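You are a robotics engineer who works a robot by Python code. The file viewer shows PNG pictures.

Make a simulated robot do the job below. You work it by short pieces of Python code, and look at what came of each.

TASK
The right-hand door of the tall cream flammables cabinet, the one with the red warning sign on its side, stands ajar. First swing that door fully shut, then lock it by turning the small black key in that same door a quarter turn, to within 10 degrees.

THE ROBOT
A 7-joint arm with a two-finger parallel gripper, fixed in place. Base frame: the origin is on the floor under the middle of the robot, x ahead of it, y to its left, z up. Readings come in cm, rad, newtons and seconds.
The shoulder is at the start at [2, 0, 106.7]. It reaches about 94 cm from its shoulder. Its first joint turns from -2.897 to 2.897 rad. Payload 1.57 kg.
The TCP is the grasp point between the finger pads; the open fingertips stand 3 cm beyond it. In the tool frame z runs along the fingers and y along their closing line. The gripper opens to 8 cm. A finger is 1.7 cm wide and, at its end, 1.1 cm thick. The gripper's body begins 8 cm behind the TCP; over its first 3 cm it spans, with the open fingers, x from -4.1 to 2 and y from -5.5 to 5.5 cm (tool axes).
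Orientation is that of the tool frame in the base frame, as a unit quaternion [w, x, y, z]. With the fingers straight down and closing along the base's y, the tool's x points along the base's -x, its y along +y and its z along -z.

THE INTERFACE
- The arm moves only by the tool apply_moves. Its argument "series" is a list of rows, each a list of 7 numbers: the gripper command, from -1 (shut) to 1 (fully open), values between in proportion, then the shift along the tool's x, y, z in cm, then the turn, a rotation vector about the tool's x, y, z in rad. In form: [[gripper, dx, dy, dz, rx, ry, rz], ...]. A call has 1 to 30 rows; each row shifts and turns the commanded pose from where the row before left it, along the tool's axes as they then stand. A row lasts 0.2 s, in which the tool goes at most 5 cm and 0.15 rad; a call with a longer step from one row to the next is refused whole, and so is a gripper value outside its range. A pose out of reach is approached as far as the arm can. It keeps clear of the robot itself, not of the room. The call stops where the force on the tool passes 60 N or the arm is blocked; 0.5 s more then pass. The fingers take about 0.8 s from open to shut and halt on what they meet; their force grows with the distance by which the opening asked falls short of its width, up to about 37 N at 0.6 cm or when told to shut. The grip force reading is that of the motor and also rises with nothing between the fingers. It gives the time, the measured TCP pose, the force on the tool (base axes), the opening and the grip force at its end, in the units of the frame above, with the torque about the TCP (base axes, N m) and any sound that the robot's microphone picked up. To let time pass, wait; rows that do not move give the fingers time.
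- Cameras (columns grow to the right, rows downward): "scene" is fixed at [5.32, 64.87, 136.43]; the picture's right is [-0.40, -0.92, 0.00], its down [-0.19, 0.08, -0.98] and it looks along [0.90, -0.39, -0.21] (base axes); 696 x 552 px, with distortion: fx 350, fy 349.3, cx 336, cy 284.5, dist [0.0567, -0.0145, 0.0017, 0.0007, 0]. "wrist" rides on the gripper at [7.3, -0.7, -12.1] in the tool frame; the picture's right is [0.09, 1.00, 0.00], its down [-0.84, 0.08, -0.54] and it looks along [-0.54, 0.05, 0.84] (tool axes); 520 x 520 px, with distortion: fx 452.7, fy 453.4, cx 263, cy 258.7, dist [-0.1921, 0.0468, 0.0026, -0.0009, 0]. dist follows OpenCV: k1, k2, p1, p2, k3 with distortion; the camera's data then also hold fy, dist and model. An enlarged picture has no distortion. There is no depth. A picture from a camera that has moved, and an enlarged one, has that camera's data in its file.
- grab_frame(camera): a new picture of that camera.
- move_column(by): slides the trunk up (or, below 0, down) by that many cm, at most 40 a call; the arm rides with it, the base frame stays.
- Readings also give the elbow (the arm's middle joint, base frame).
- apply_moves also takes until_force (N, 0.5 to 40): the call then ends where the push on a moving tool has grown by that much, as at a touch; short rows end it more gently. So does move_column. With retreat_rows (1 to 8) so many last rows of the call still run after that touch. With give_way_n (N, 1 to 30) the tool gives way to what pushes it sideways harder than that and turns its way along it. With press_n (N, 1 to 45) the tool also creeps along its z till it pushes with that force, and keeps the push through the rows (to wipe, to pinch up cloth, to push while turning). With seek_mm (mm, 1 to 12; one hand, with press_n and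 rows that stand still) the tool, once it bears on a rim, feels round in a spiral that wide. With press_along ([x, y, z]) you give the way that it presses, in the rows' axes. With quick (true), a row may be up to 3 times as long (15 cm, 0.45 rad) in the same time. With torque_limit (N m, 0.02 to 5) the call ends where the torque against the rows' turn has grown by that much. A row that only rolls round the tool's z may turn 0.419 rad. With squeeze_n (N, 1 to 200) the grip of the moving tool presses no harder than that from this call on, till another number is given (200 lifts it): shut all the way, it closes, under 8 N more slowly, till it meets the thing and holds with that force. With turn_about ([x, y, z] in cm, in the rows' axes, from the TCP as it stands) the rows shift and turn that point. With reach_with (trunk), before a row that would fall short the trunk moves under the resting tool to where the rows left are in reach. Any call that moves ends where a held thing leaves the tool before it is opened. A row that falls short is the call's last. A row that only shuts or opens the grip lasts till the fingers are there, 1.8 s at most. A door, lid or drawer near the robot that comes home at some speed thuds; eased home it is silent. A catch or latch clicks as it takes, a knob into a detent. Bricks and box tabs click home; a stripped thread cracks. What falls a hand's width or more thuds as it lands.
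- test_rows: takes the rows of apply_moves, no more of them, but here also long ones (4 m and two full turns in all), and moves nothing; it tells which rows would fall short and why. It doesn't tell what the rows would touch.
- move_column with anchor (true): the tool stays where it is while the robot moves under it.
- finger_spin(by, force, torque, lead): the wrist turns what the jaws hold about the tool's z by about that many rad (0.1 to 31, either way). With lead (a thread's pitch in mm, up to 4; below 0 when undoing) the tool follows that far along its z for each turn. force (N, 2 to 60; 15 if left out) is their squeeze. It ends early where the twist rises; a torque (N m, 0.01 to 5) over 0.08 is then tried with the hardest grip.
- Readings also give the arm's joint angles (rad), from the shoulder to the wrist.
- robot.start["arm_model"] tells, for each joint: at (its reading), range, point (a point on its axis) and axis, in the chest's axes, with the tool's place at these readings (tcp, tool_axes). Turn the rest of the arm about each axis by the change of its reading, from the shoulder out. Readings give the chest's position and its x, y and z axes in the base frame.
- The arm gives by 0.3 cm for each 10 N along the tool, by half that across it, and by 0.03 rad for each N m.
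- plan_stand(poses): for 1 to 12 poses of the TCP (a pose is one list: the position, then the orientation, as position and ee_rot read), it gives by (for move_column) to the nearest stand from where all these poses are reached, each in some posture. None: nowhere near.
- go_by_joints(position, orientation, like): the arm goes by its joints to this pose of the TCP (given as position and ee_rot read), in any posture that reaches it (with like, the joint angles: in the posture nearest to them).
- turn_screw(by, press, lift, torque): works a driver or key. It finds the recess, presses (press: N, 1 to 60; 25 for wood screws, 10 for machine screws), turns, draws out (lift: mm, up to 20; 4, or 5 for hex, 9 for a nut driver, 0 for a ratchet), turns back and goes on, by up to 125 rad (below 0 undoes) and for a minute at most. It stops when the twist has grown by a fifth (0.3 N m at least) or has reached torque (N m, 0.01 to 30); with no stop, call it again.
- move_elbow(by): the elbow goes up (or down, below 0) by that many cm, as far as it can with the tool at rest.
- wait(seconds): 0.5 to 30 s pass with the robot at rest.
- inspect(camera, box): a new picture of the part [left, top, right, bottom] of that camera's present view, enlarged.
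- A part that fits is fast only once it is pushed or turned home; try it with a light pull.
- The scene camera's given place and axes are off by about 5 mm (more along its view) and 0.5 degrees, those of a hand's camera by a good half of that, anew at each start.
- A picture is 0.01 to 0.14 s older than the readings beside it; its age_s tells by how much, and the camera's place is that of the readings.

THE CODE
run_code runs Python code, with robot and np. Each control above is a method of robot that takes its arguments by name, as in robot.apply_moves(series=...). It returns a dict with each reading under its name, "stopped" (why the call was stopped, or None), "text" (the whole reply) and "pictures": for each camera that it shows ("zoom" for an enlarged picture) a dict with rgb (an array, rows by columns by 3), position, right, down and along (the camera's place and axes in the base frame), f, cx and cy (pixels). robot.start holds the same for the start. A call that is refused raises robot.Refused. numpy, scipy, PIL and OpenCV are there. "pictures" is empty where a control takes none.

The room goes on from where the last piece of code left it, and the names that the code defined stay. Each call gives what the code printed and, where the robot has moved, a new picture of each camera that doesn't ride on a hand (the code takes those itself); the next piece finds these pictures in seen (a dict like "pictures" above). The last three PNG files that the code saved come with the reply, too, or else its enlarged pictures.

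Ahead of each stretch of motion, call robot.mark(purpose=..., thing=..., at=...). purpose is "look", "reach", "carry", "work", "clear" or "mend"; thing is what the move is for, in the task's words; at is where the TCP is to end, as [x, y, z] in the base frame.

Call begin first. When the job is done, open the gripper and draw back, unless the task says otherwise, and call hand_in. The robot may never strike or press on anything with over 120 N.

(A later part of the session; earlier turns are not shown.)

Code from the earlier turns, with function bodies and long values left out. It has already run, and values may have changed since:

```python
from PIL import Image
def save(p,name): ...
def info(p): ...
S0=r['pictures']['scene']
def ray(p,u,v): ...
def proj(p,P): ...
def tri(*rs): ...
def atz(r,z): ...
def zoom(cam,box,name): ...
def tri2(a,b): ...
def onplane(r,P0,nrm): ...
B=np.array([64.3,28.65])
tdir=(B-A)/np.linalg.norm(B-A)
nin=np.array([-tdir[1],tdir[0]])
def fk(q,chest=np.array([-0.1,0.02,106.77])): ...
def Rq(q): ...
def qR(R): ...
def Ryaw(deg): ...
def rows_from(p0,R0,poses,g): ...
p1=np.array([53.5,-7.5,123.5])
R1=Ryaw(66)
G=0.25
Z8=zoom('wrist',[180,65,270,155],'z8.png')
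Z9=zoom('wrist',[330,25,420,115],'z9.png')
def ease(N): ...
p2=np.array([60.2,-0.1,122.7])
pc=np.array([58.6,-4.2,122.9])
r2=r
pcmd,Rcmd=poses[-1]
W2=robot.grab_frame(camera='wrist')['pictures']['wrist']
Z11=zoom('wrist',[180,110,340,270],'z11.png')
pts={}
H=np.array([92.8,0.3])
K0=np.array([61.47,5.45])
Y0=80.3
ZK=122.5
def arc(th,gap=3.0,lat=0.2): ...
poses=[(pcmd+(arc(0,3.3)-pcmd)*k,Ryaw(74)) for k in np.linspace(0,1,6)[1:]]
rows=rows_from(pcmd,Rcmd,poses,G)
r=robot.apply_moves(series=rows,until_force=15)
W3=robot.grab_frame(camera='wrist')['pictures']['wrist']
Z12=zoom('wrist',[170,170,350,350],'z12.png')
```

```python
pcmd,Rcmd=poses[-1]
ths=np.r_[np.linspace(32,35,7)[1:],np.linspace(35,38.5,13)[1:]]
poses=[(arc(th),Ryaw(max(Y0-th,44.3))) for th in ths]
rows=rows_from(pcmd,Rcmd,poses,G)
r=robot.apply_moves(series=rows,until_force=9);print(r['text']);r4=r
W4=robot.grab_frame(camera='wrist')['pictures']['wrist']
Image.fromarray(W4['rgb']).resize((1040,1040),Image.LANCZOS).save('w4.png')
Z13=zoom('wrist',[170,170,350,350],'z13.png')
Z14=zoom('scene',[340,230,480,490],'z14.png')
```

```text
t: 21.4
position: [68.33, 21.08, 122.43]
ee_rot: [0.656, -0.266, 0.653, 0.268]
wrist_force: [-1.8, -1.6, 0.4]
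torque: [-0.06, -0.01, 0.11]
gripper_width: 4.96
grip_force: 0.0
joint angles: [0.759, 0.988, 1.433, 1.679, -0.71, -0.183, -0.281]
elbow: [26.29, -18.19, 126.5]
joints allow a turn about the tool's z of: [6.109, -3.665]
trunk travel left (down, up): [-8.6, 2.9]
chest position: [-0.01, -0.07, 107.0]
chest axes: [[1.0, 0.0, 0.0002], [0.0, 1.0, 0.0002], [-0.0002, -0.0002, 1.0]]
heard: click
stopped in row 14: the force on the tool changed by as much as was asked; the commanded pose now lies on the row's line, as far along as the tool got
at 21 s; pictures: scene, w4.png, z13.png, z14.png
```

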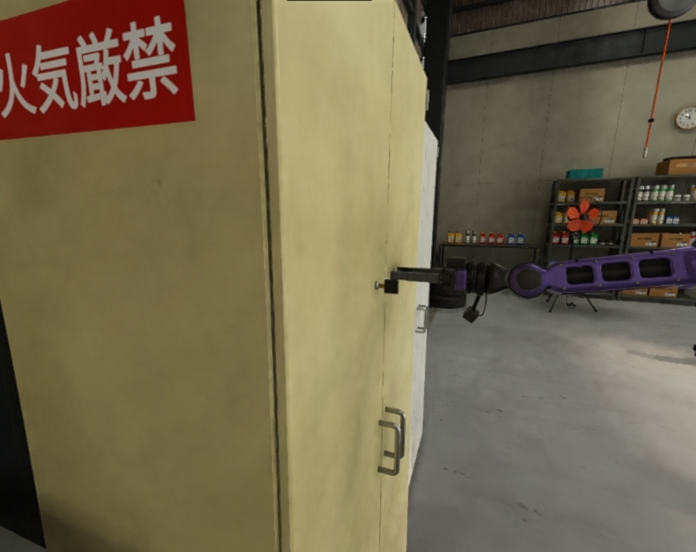

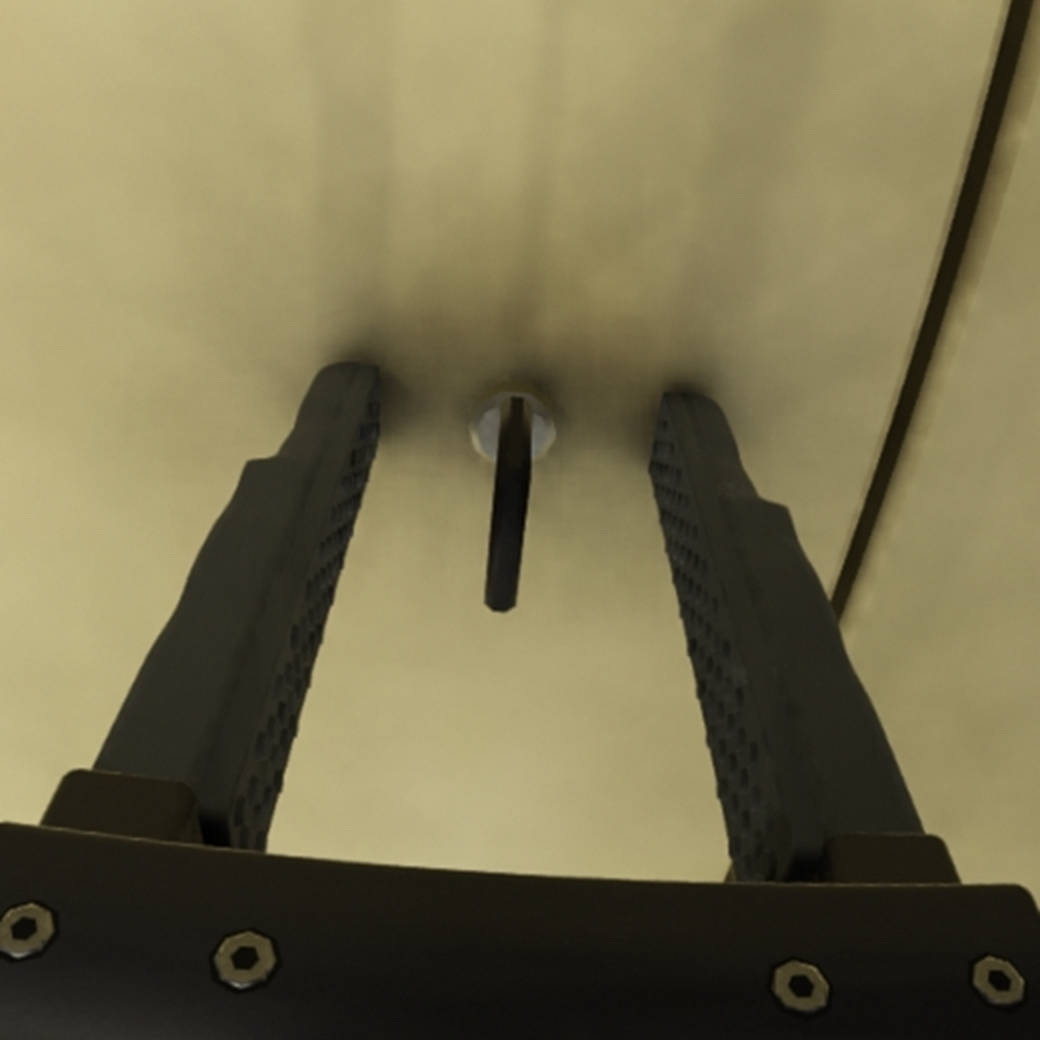

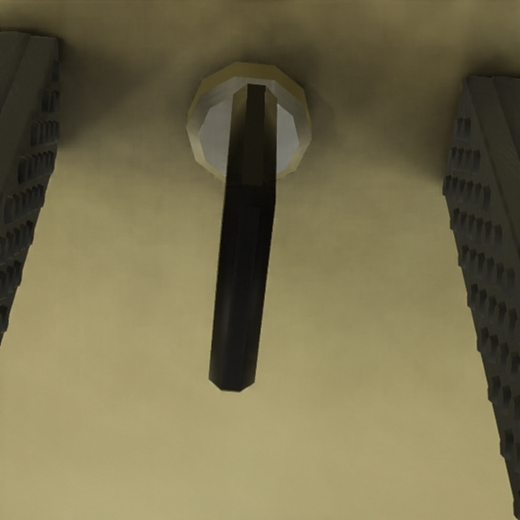

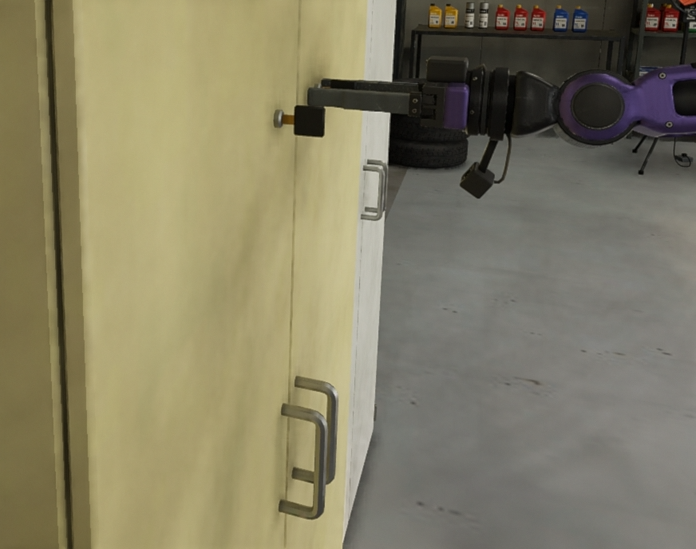

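```python
def tool_at(p,rr,uv,z):
    pT=np.array(rr['position']);RT=Rq(rr['ee_rot'])
    o,d=ray(p,*uv);o=RT.inv().apply(o-pT);d=RT.inv().apply(d);return (o+d*(z-o[2])/d[2]).round(2)
for nm,uv,z in [('Ltip bot',(58,37),2.8),('Ltip top',(57,142),2.8),('Rtip bot',(467,76),2.8),('Rtip top',(444,185),2.8),('collar',(249,124),2.55),('bow bot',(250,186),-1.1),('bow top',(231,391),-1.1)]:
    print(nm,tool_at(Z13,r4,uv,z))
pg=np.array(r4['position'])+Rq(r4['ee_rot']).apply([0,0,-1.3])
robot.mark(purpose='reach',thing='small black key in the right-hand door',at=pg.round(1).tolist())
r=robot.apply_moves(series=[[0.0,-0.03,-0.02,-0.8,0,0,0],[-0.5,-0.02,-0.02,-0.5,0,0,0],[-1,0,0,0,0,0,0],[-1,0,0,0,0,0,0]]);print(r['text']);r5=r
W5=robot.grab_frame(camera='wrist')['pictures']['wrist']
Image.fromarray(W5['rgb']).resize((1040,1040),Image.LANCZOS).save('w5.png')
Z15=zoom('wrist',[170,170,350,350],'z15.png')
Z16=zoom('scene',[365,245,445,305],'z16.png')
```

```text
Ltip bot [ 0.76 -2.68  2.8 ]
Ltip top [-0.72 -2.69  2.8 ]
Rtip bot [0.71 2.5  2.8 ]
Rtip top [-0.89  2.48  2.8 ]
collar [-0.1  -0.21  2.55]
bow bot [ 1.06 -0.26 -1.1 ]
bow top [-1.54 -0.25 -1.1 ]
t: 22.8
position: [67.52, 20.22, 122.56]
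ee_rot: [0.655, -0.27, 0.652, 0.271]
wrist_force: [2.6, -2.4, -0.6]
mean force: [3.1, -2.44, 0.29]
torque: [0.05, -0.03, 0.29]
gripper_width: 0.5
grip_force: 37.4
joint angles: [0.799, 0.998, 1.464, 1.709, -0.728, -0.173, -0.279]
elbow: [25.71, -19.38, 126.5]
joints allow a turn about the tool's z of: [6.109, -3.665]
trunk travel left (down, up): [-8.6, 2.9]
chest position: [0.02, -0.08, 107.01]
chest axes: [[1.0, 0.0, -0.0003], [0.0, 1.0, 0.0002], [0.0003, -0.0002, 1.0]]
at 23 s; pictures: scene, w5.png, z15.png, z16.png
```

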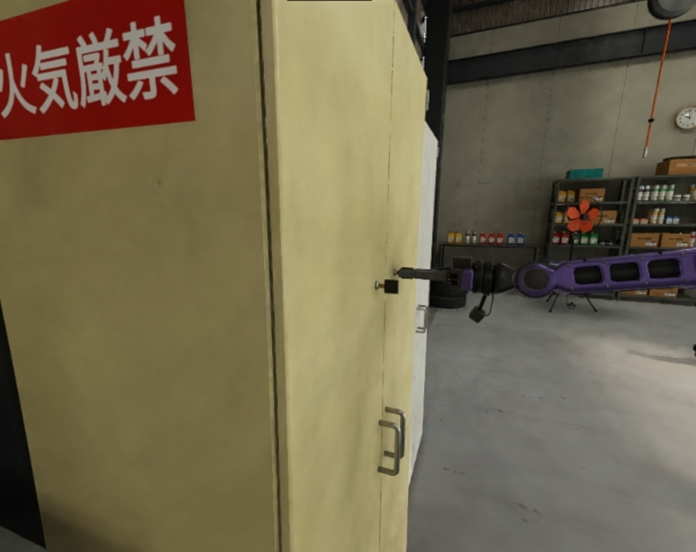

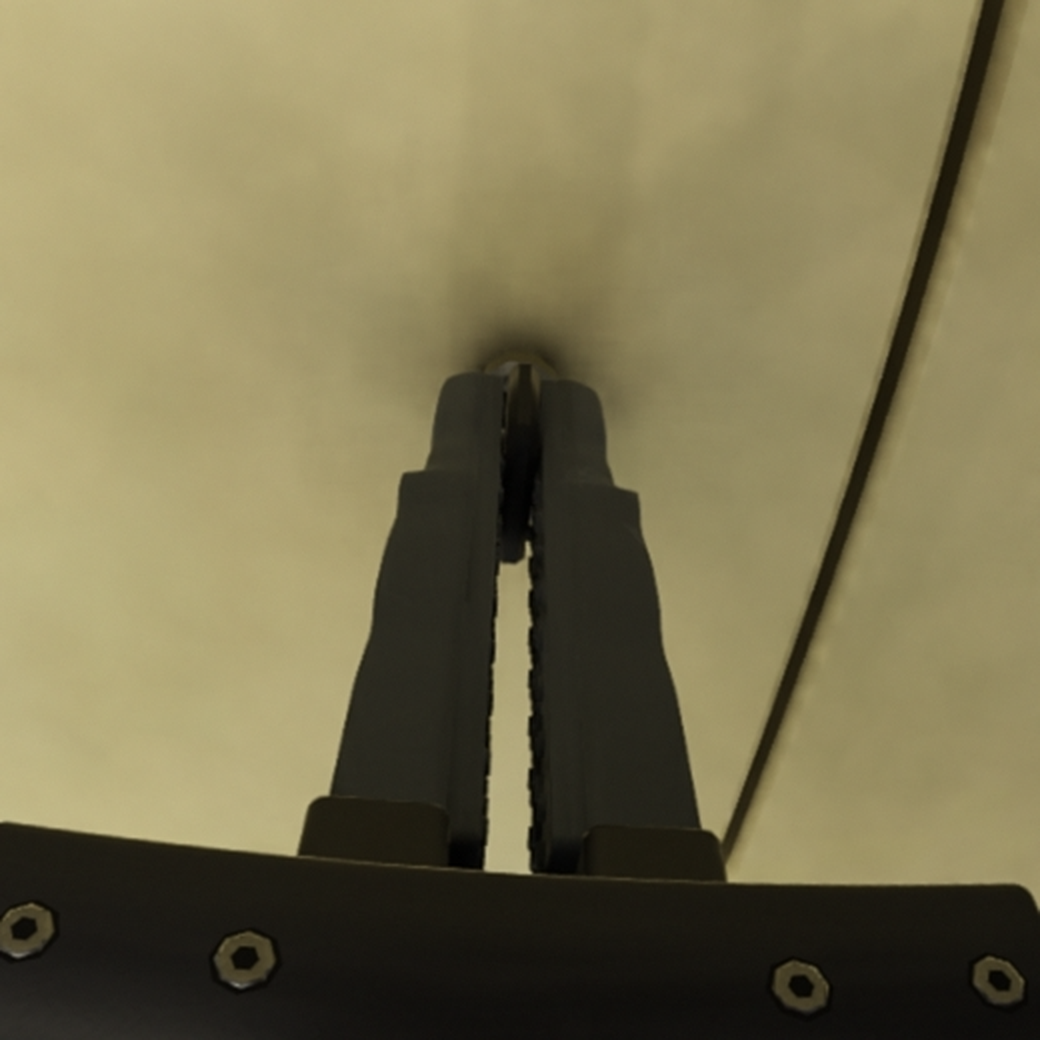

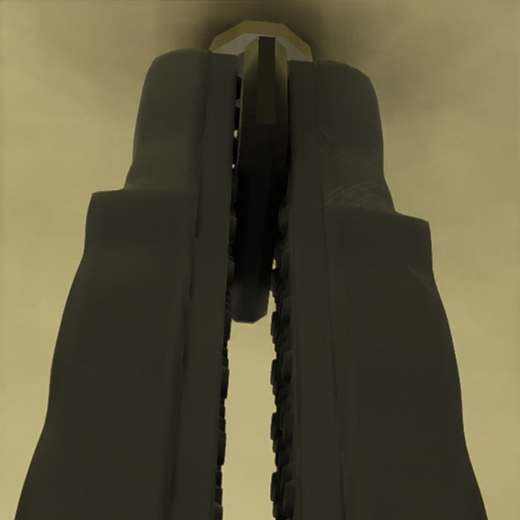

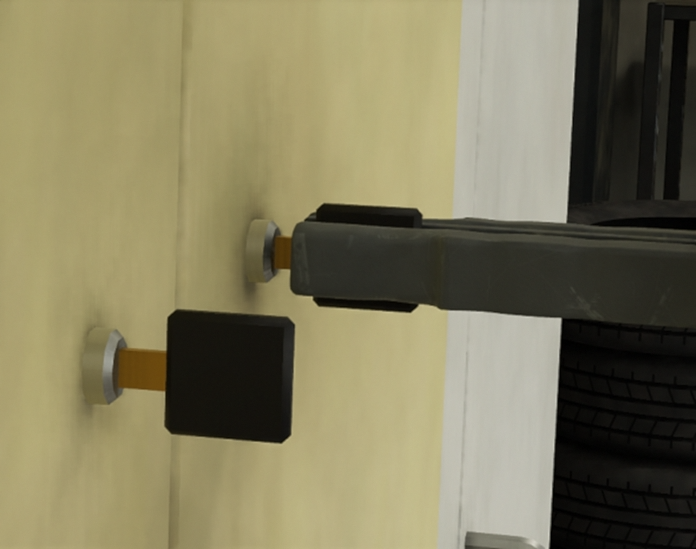

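```python
st=[0.03,0.04,0.05,0.06,0.08]+[0.12]*9+[0.08,0.06,0.05,0.04]
st=np.array(st)*(np.pi/2)/sum(st)
rows=[[-1,0,0,0,0,0,float(a)] for a in st]
print(robot.test_rows(series=rows)['text'])
robot.mark(purpose='work',thing='small black key in the right-hand door',at=r5['position'])
r=robot.apply_moves(series=rows,torque_limit=0.25);print(r['text']);r6=r
print('turned',np.degrees((Rq(r5['ee_rot']).inv()*Rq(r['ee_rot'])).as_rotvec()),'torque tool',Rq(r['ee_rot']).inv().apply(r['torque']))
W6=robot.grab_frame(camera='wrist')['pictures']['wrist']
Image.fromarray(W6['rgb']).resize((1040,1040),Image.LANCZOS).save('w6.png')
Z17=zoom('scene',[365,245,445,305],'z17.png')
```

```text
every row is in reach
t: 26.7
position: [67.53, 20.21, 122.55]
ee_rot: [0.275, 0.27, 0.653, 0.652]
wrist_force: [4.2, -1.5, 1.2]
torque: [-0.01, -0.02, 0.28]
gripper_width: 0.5
grip_force: 36.8
joint angles: [0.806, 1.124, 1.583, 1.709, 0.038, -0.124, 0.401]
elbow: [26.93, -20.64, 122.49]
joints allow a turn about the tool's z of: [4.538, -5.236]
trunk travel left (down, up): [-8.6, 2.9]
chest position: [0.02, -0.07, 107.01]
chest axes: [[1.0, 0.0, -0.0003], [0.0, 1.0, 0.0001], [0.0003, -0.0001, 1.0]]
heard: click
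turned [ 0.37617681 -0.10106812 89.61182634] torque tool [-0.00917377  0.27997192 -0.02077415]
at 27 s; pictures: scene, w6.png, z17.png
```

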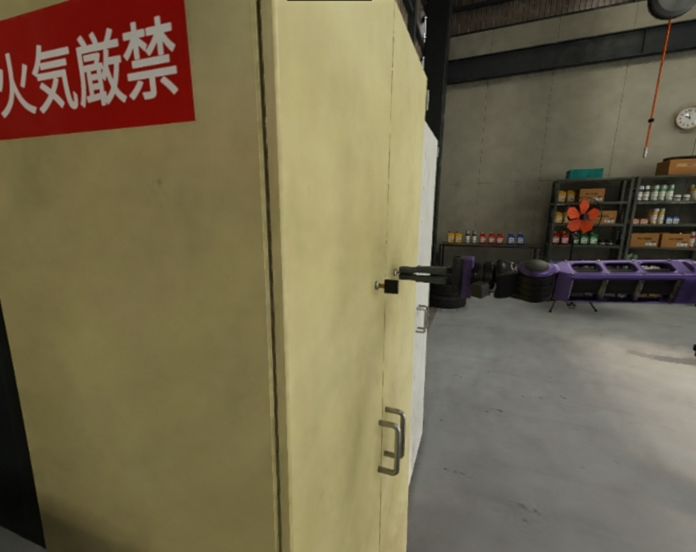

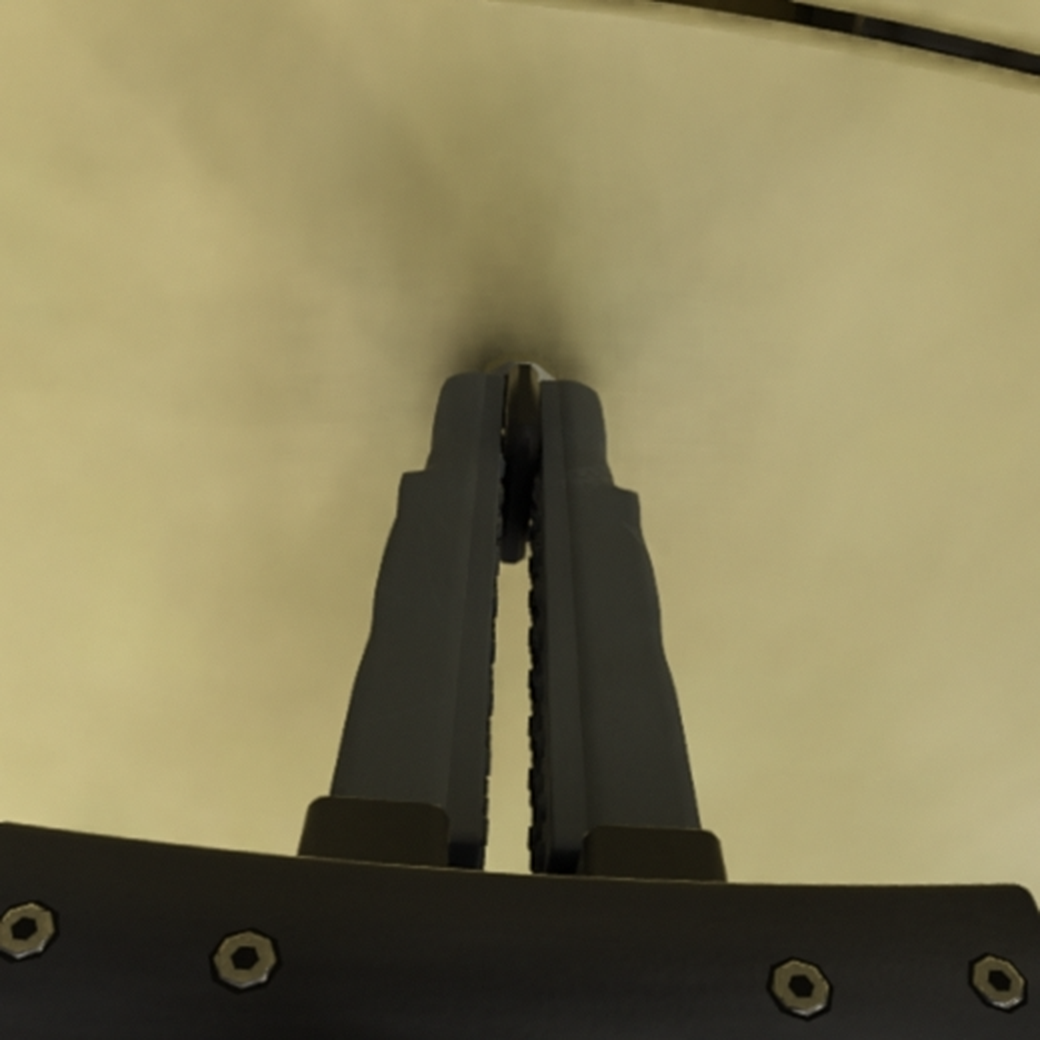

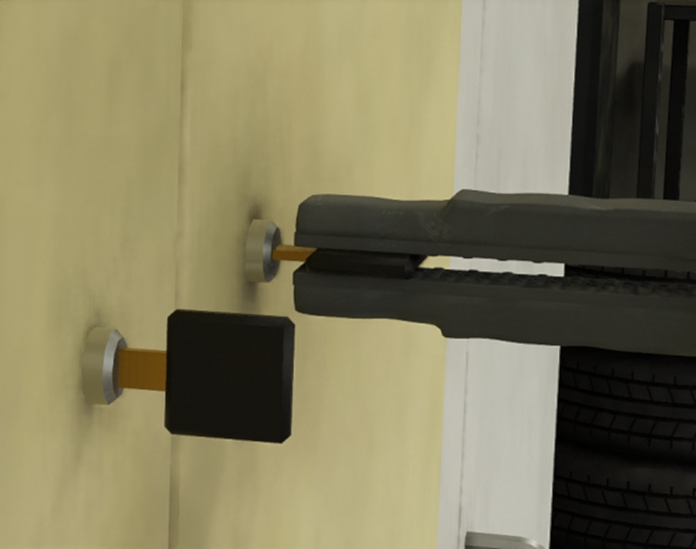

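```python
rows=[[0,0,0,0,0,0,0]]+[[1,0,0,-d,0,0,0] for d in (1,2,3,3,3,2,1)]
print(robot.test_rows(series=rows)['text'])
pe=np.array(r6['position'])+Rq(r6['ee_rot']).apply([0,0,-15])
robot.mark(purpose='clear',thing='small black key in the right-hand door',at=pe.round(1).tolist())
r=robot.apply_moves(series=rows);print(r['text']);r7=r
W7=robot.grab_frame(camera='wrist')['pictures']['wrist']
Image.fromarray(W7['rgb']).resize((1040,1040),Image.LANCZOS).save('w7.png')
Z18=zoom('wrist',[225,45,315,135],'z18.png')
Z19=zoom('scene',[365,245,445,305],'z19.png')
```

```text
every row is in reach
t: 29.0
position: [56.5, 9.84, 122.51]
ee_rot: [0.273, 0.276, 0.652, 0.651]
wrist_force: [0.2, -0.2, 0.7]
torque: [-0.01, 0.0, -0.02]
gripper_width: 7.99
grip_force: 0.1
joint angles: [1.271, 1.159, 1.777, 2.091, 0.044, -0.087, 0.417]
elbow: [14.88, -30.39, 122.33]
joints allow a turn about the tool's z of: [4.363, -5.236]
trunk travel left (down, up): [-8.6, 2.9]
chest position: [-0.0, -0.06, 107.01]
chest axes: [[1.0, 0.0, 0.0], [0.0, 1.0, 0.0], [0.0, 0.0, 1.0]]
at 29 s; pictures: scene, w7.png, z18.png, z19.png
```

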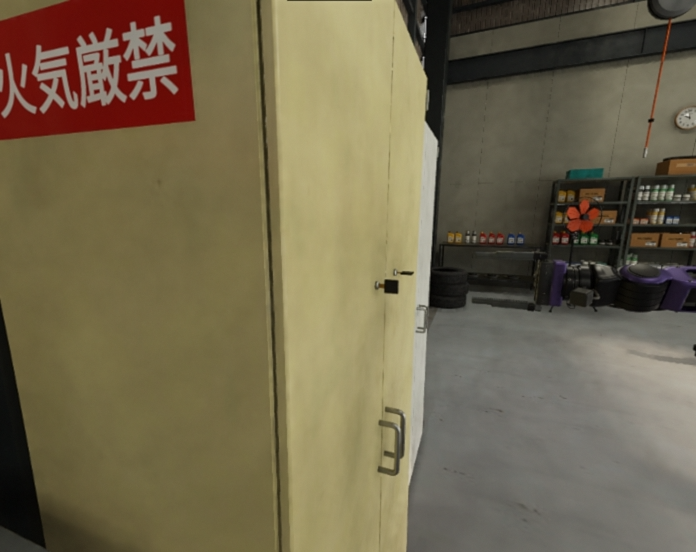

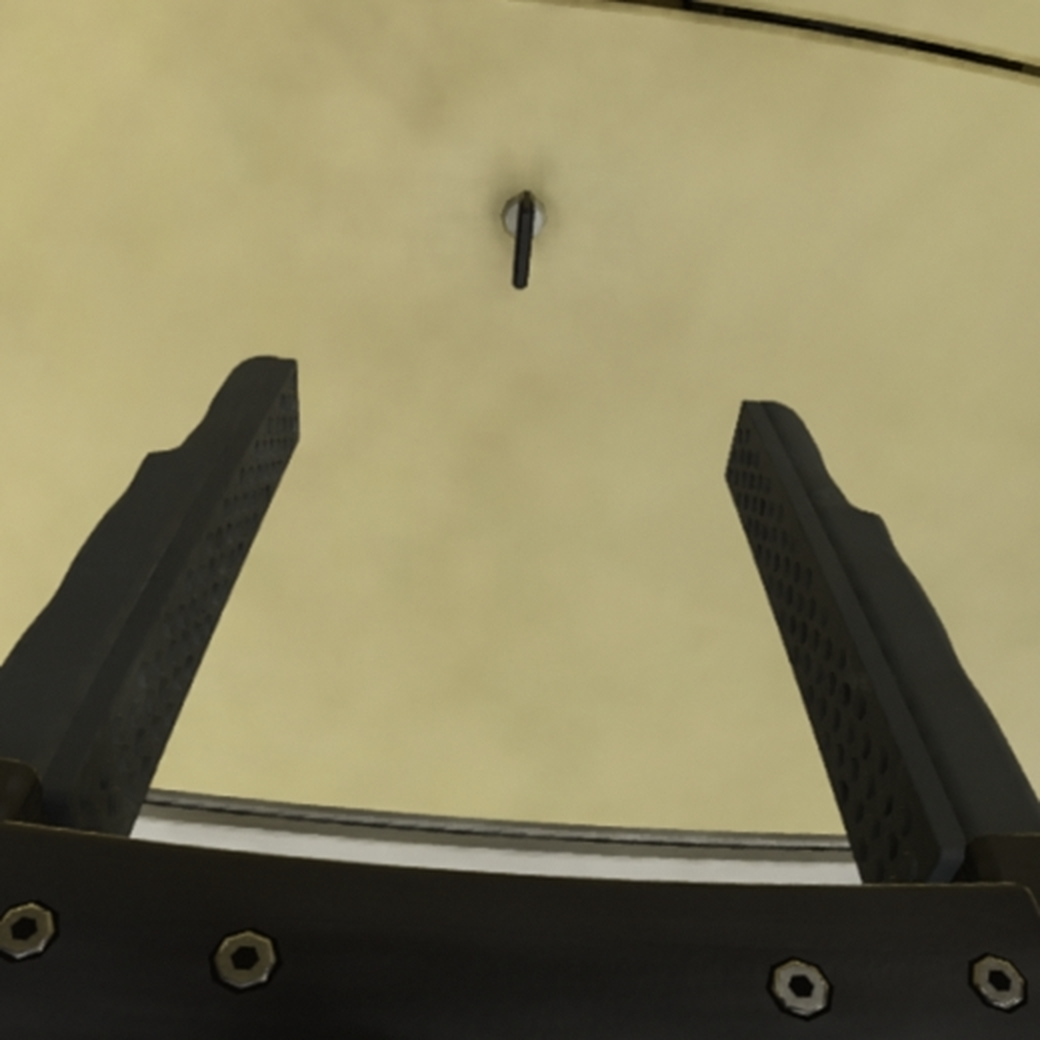

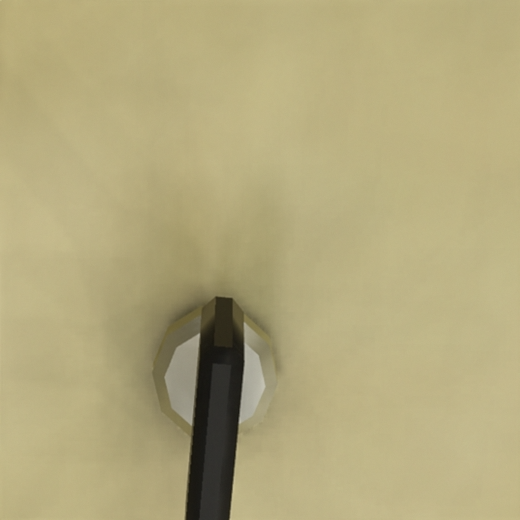

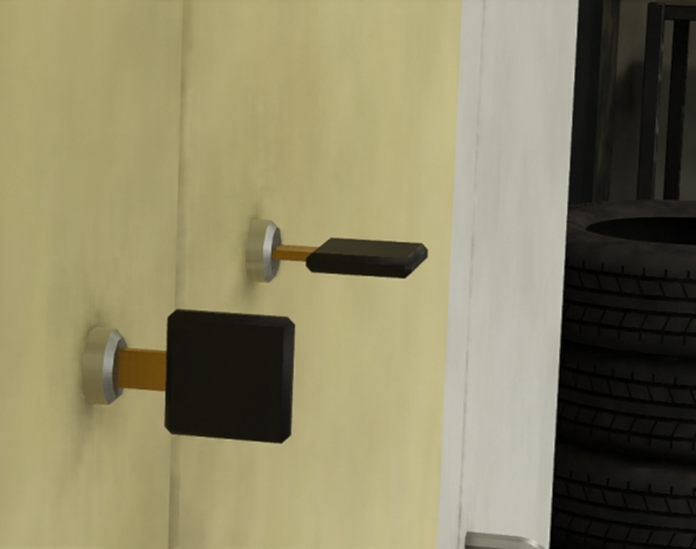

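```python
nn=np.array([np.cos(np.radians(44.5)),np.sin(np.radians(44.5))]);Pb=np.array(r4['position'][:2])-1.1*nn
def ang(p,a,b):
    v=onplane(ray(p,*b),Pb,nn)-onplane(ray(p,*a),Pb,nn)
    return np.degrees(np.arctan2(v[:2]@np.array([nn[1],-nn[0]]),v[2])),np.linalg.norm(v)
print('before',ang(Z13,(250,186),(231,391)),'after',ang(Z18,(222,347),(207,519)),ang(W7,(526.5/2,207/2),(520/2,289/2)))
Z20=zoom('scene',[340,0,480,140],'z20.png')
```

```text
before (np.float64(-0.1538660771140977), np.float64(2.6100191570178173)) after (np.float64(90.0), np.float64(1.9445565047074382)) (np.float64(89.55725566399131), np.float64(2.5882426470483795))
at 29 s; pictures: z20.png
```

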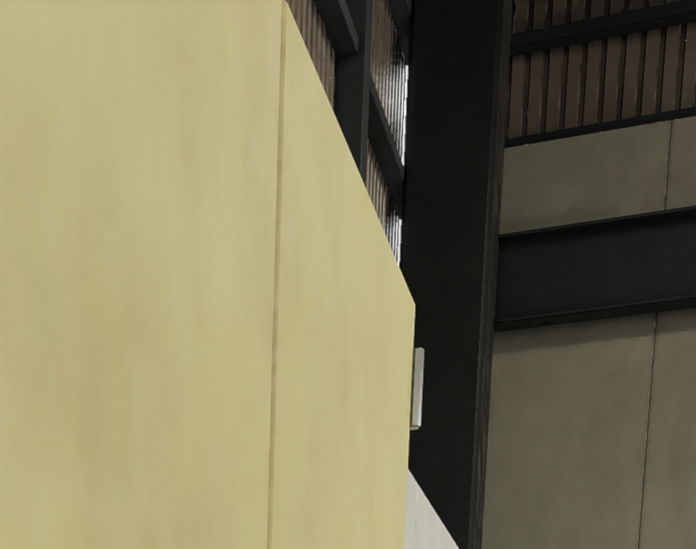

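Request:
hand_in()

```text
Handed in.
```

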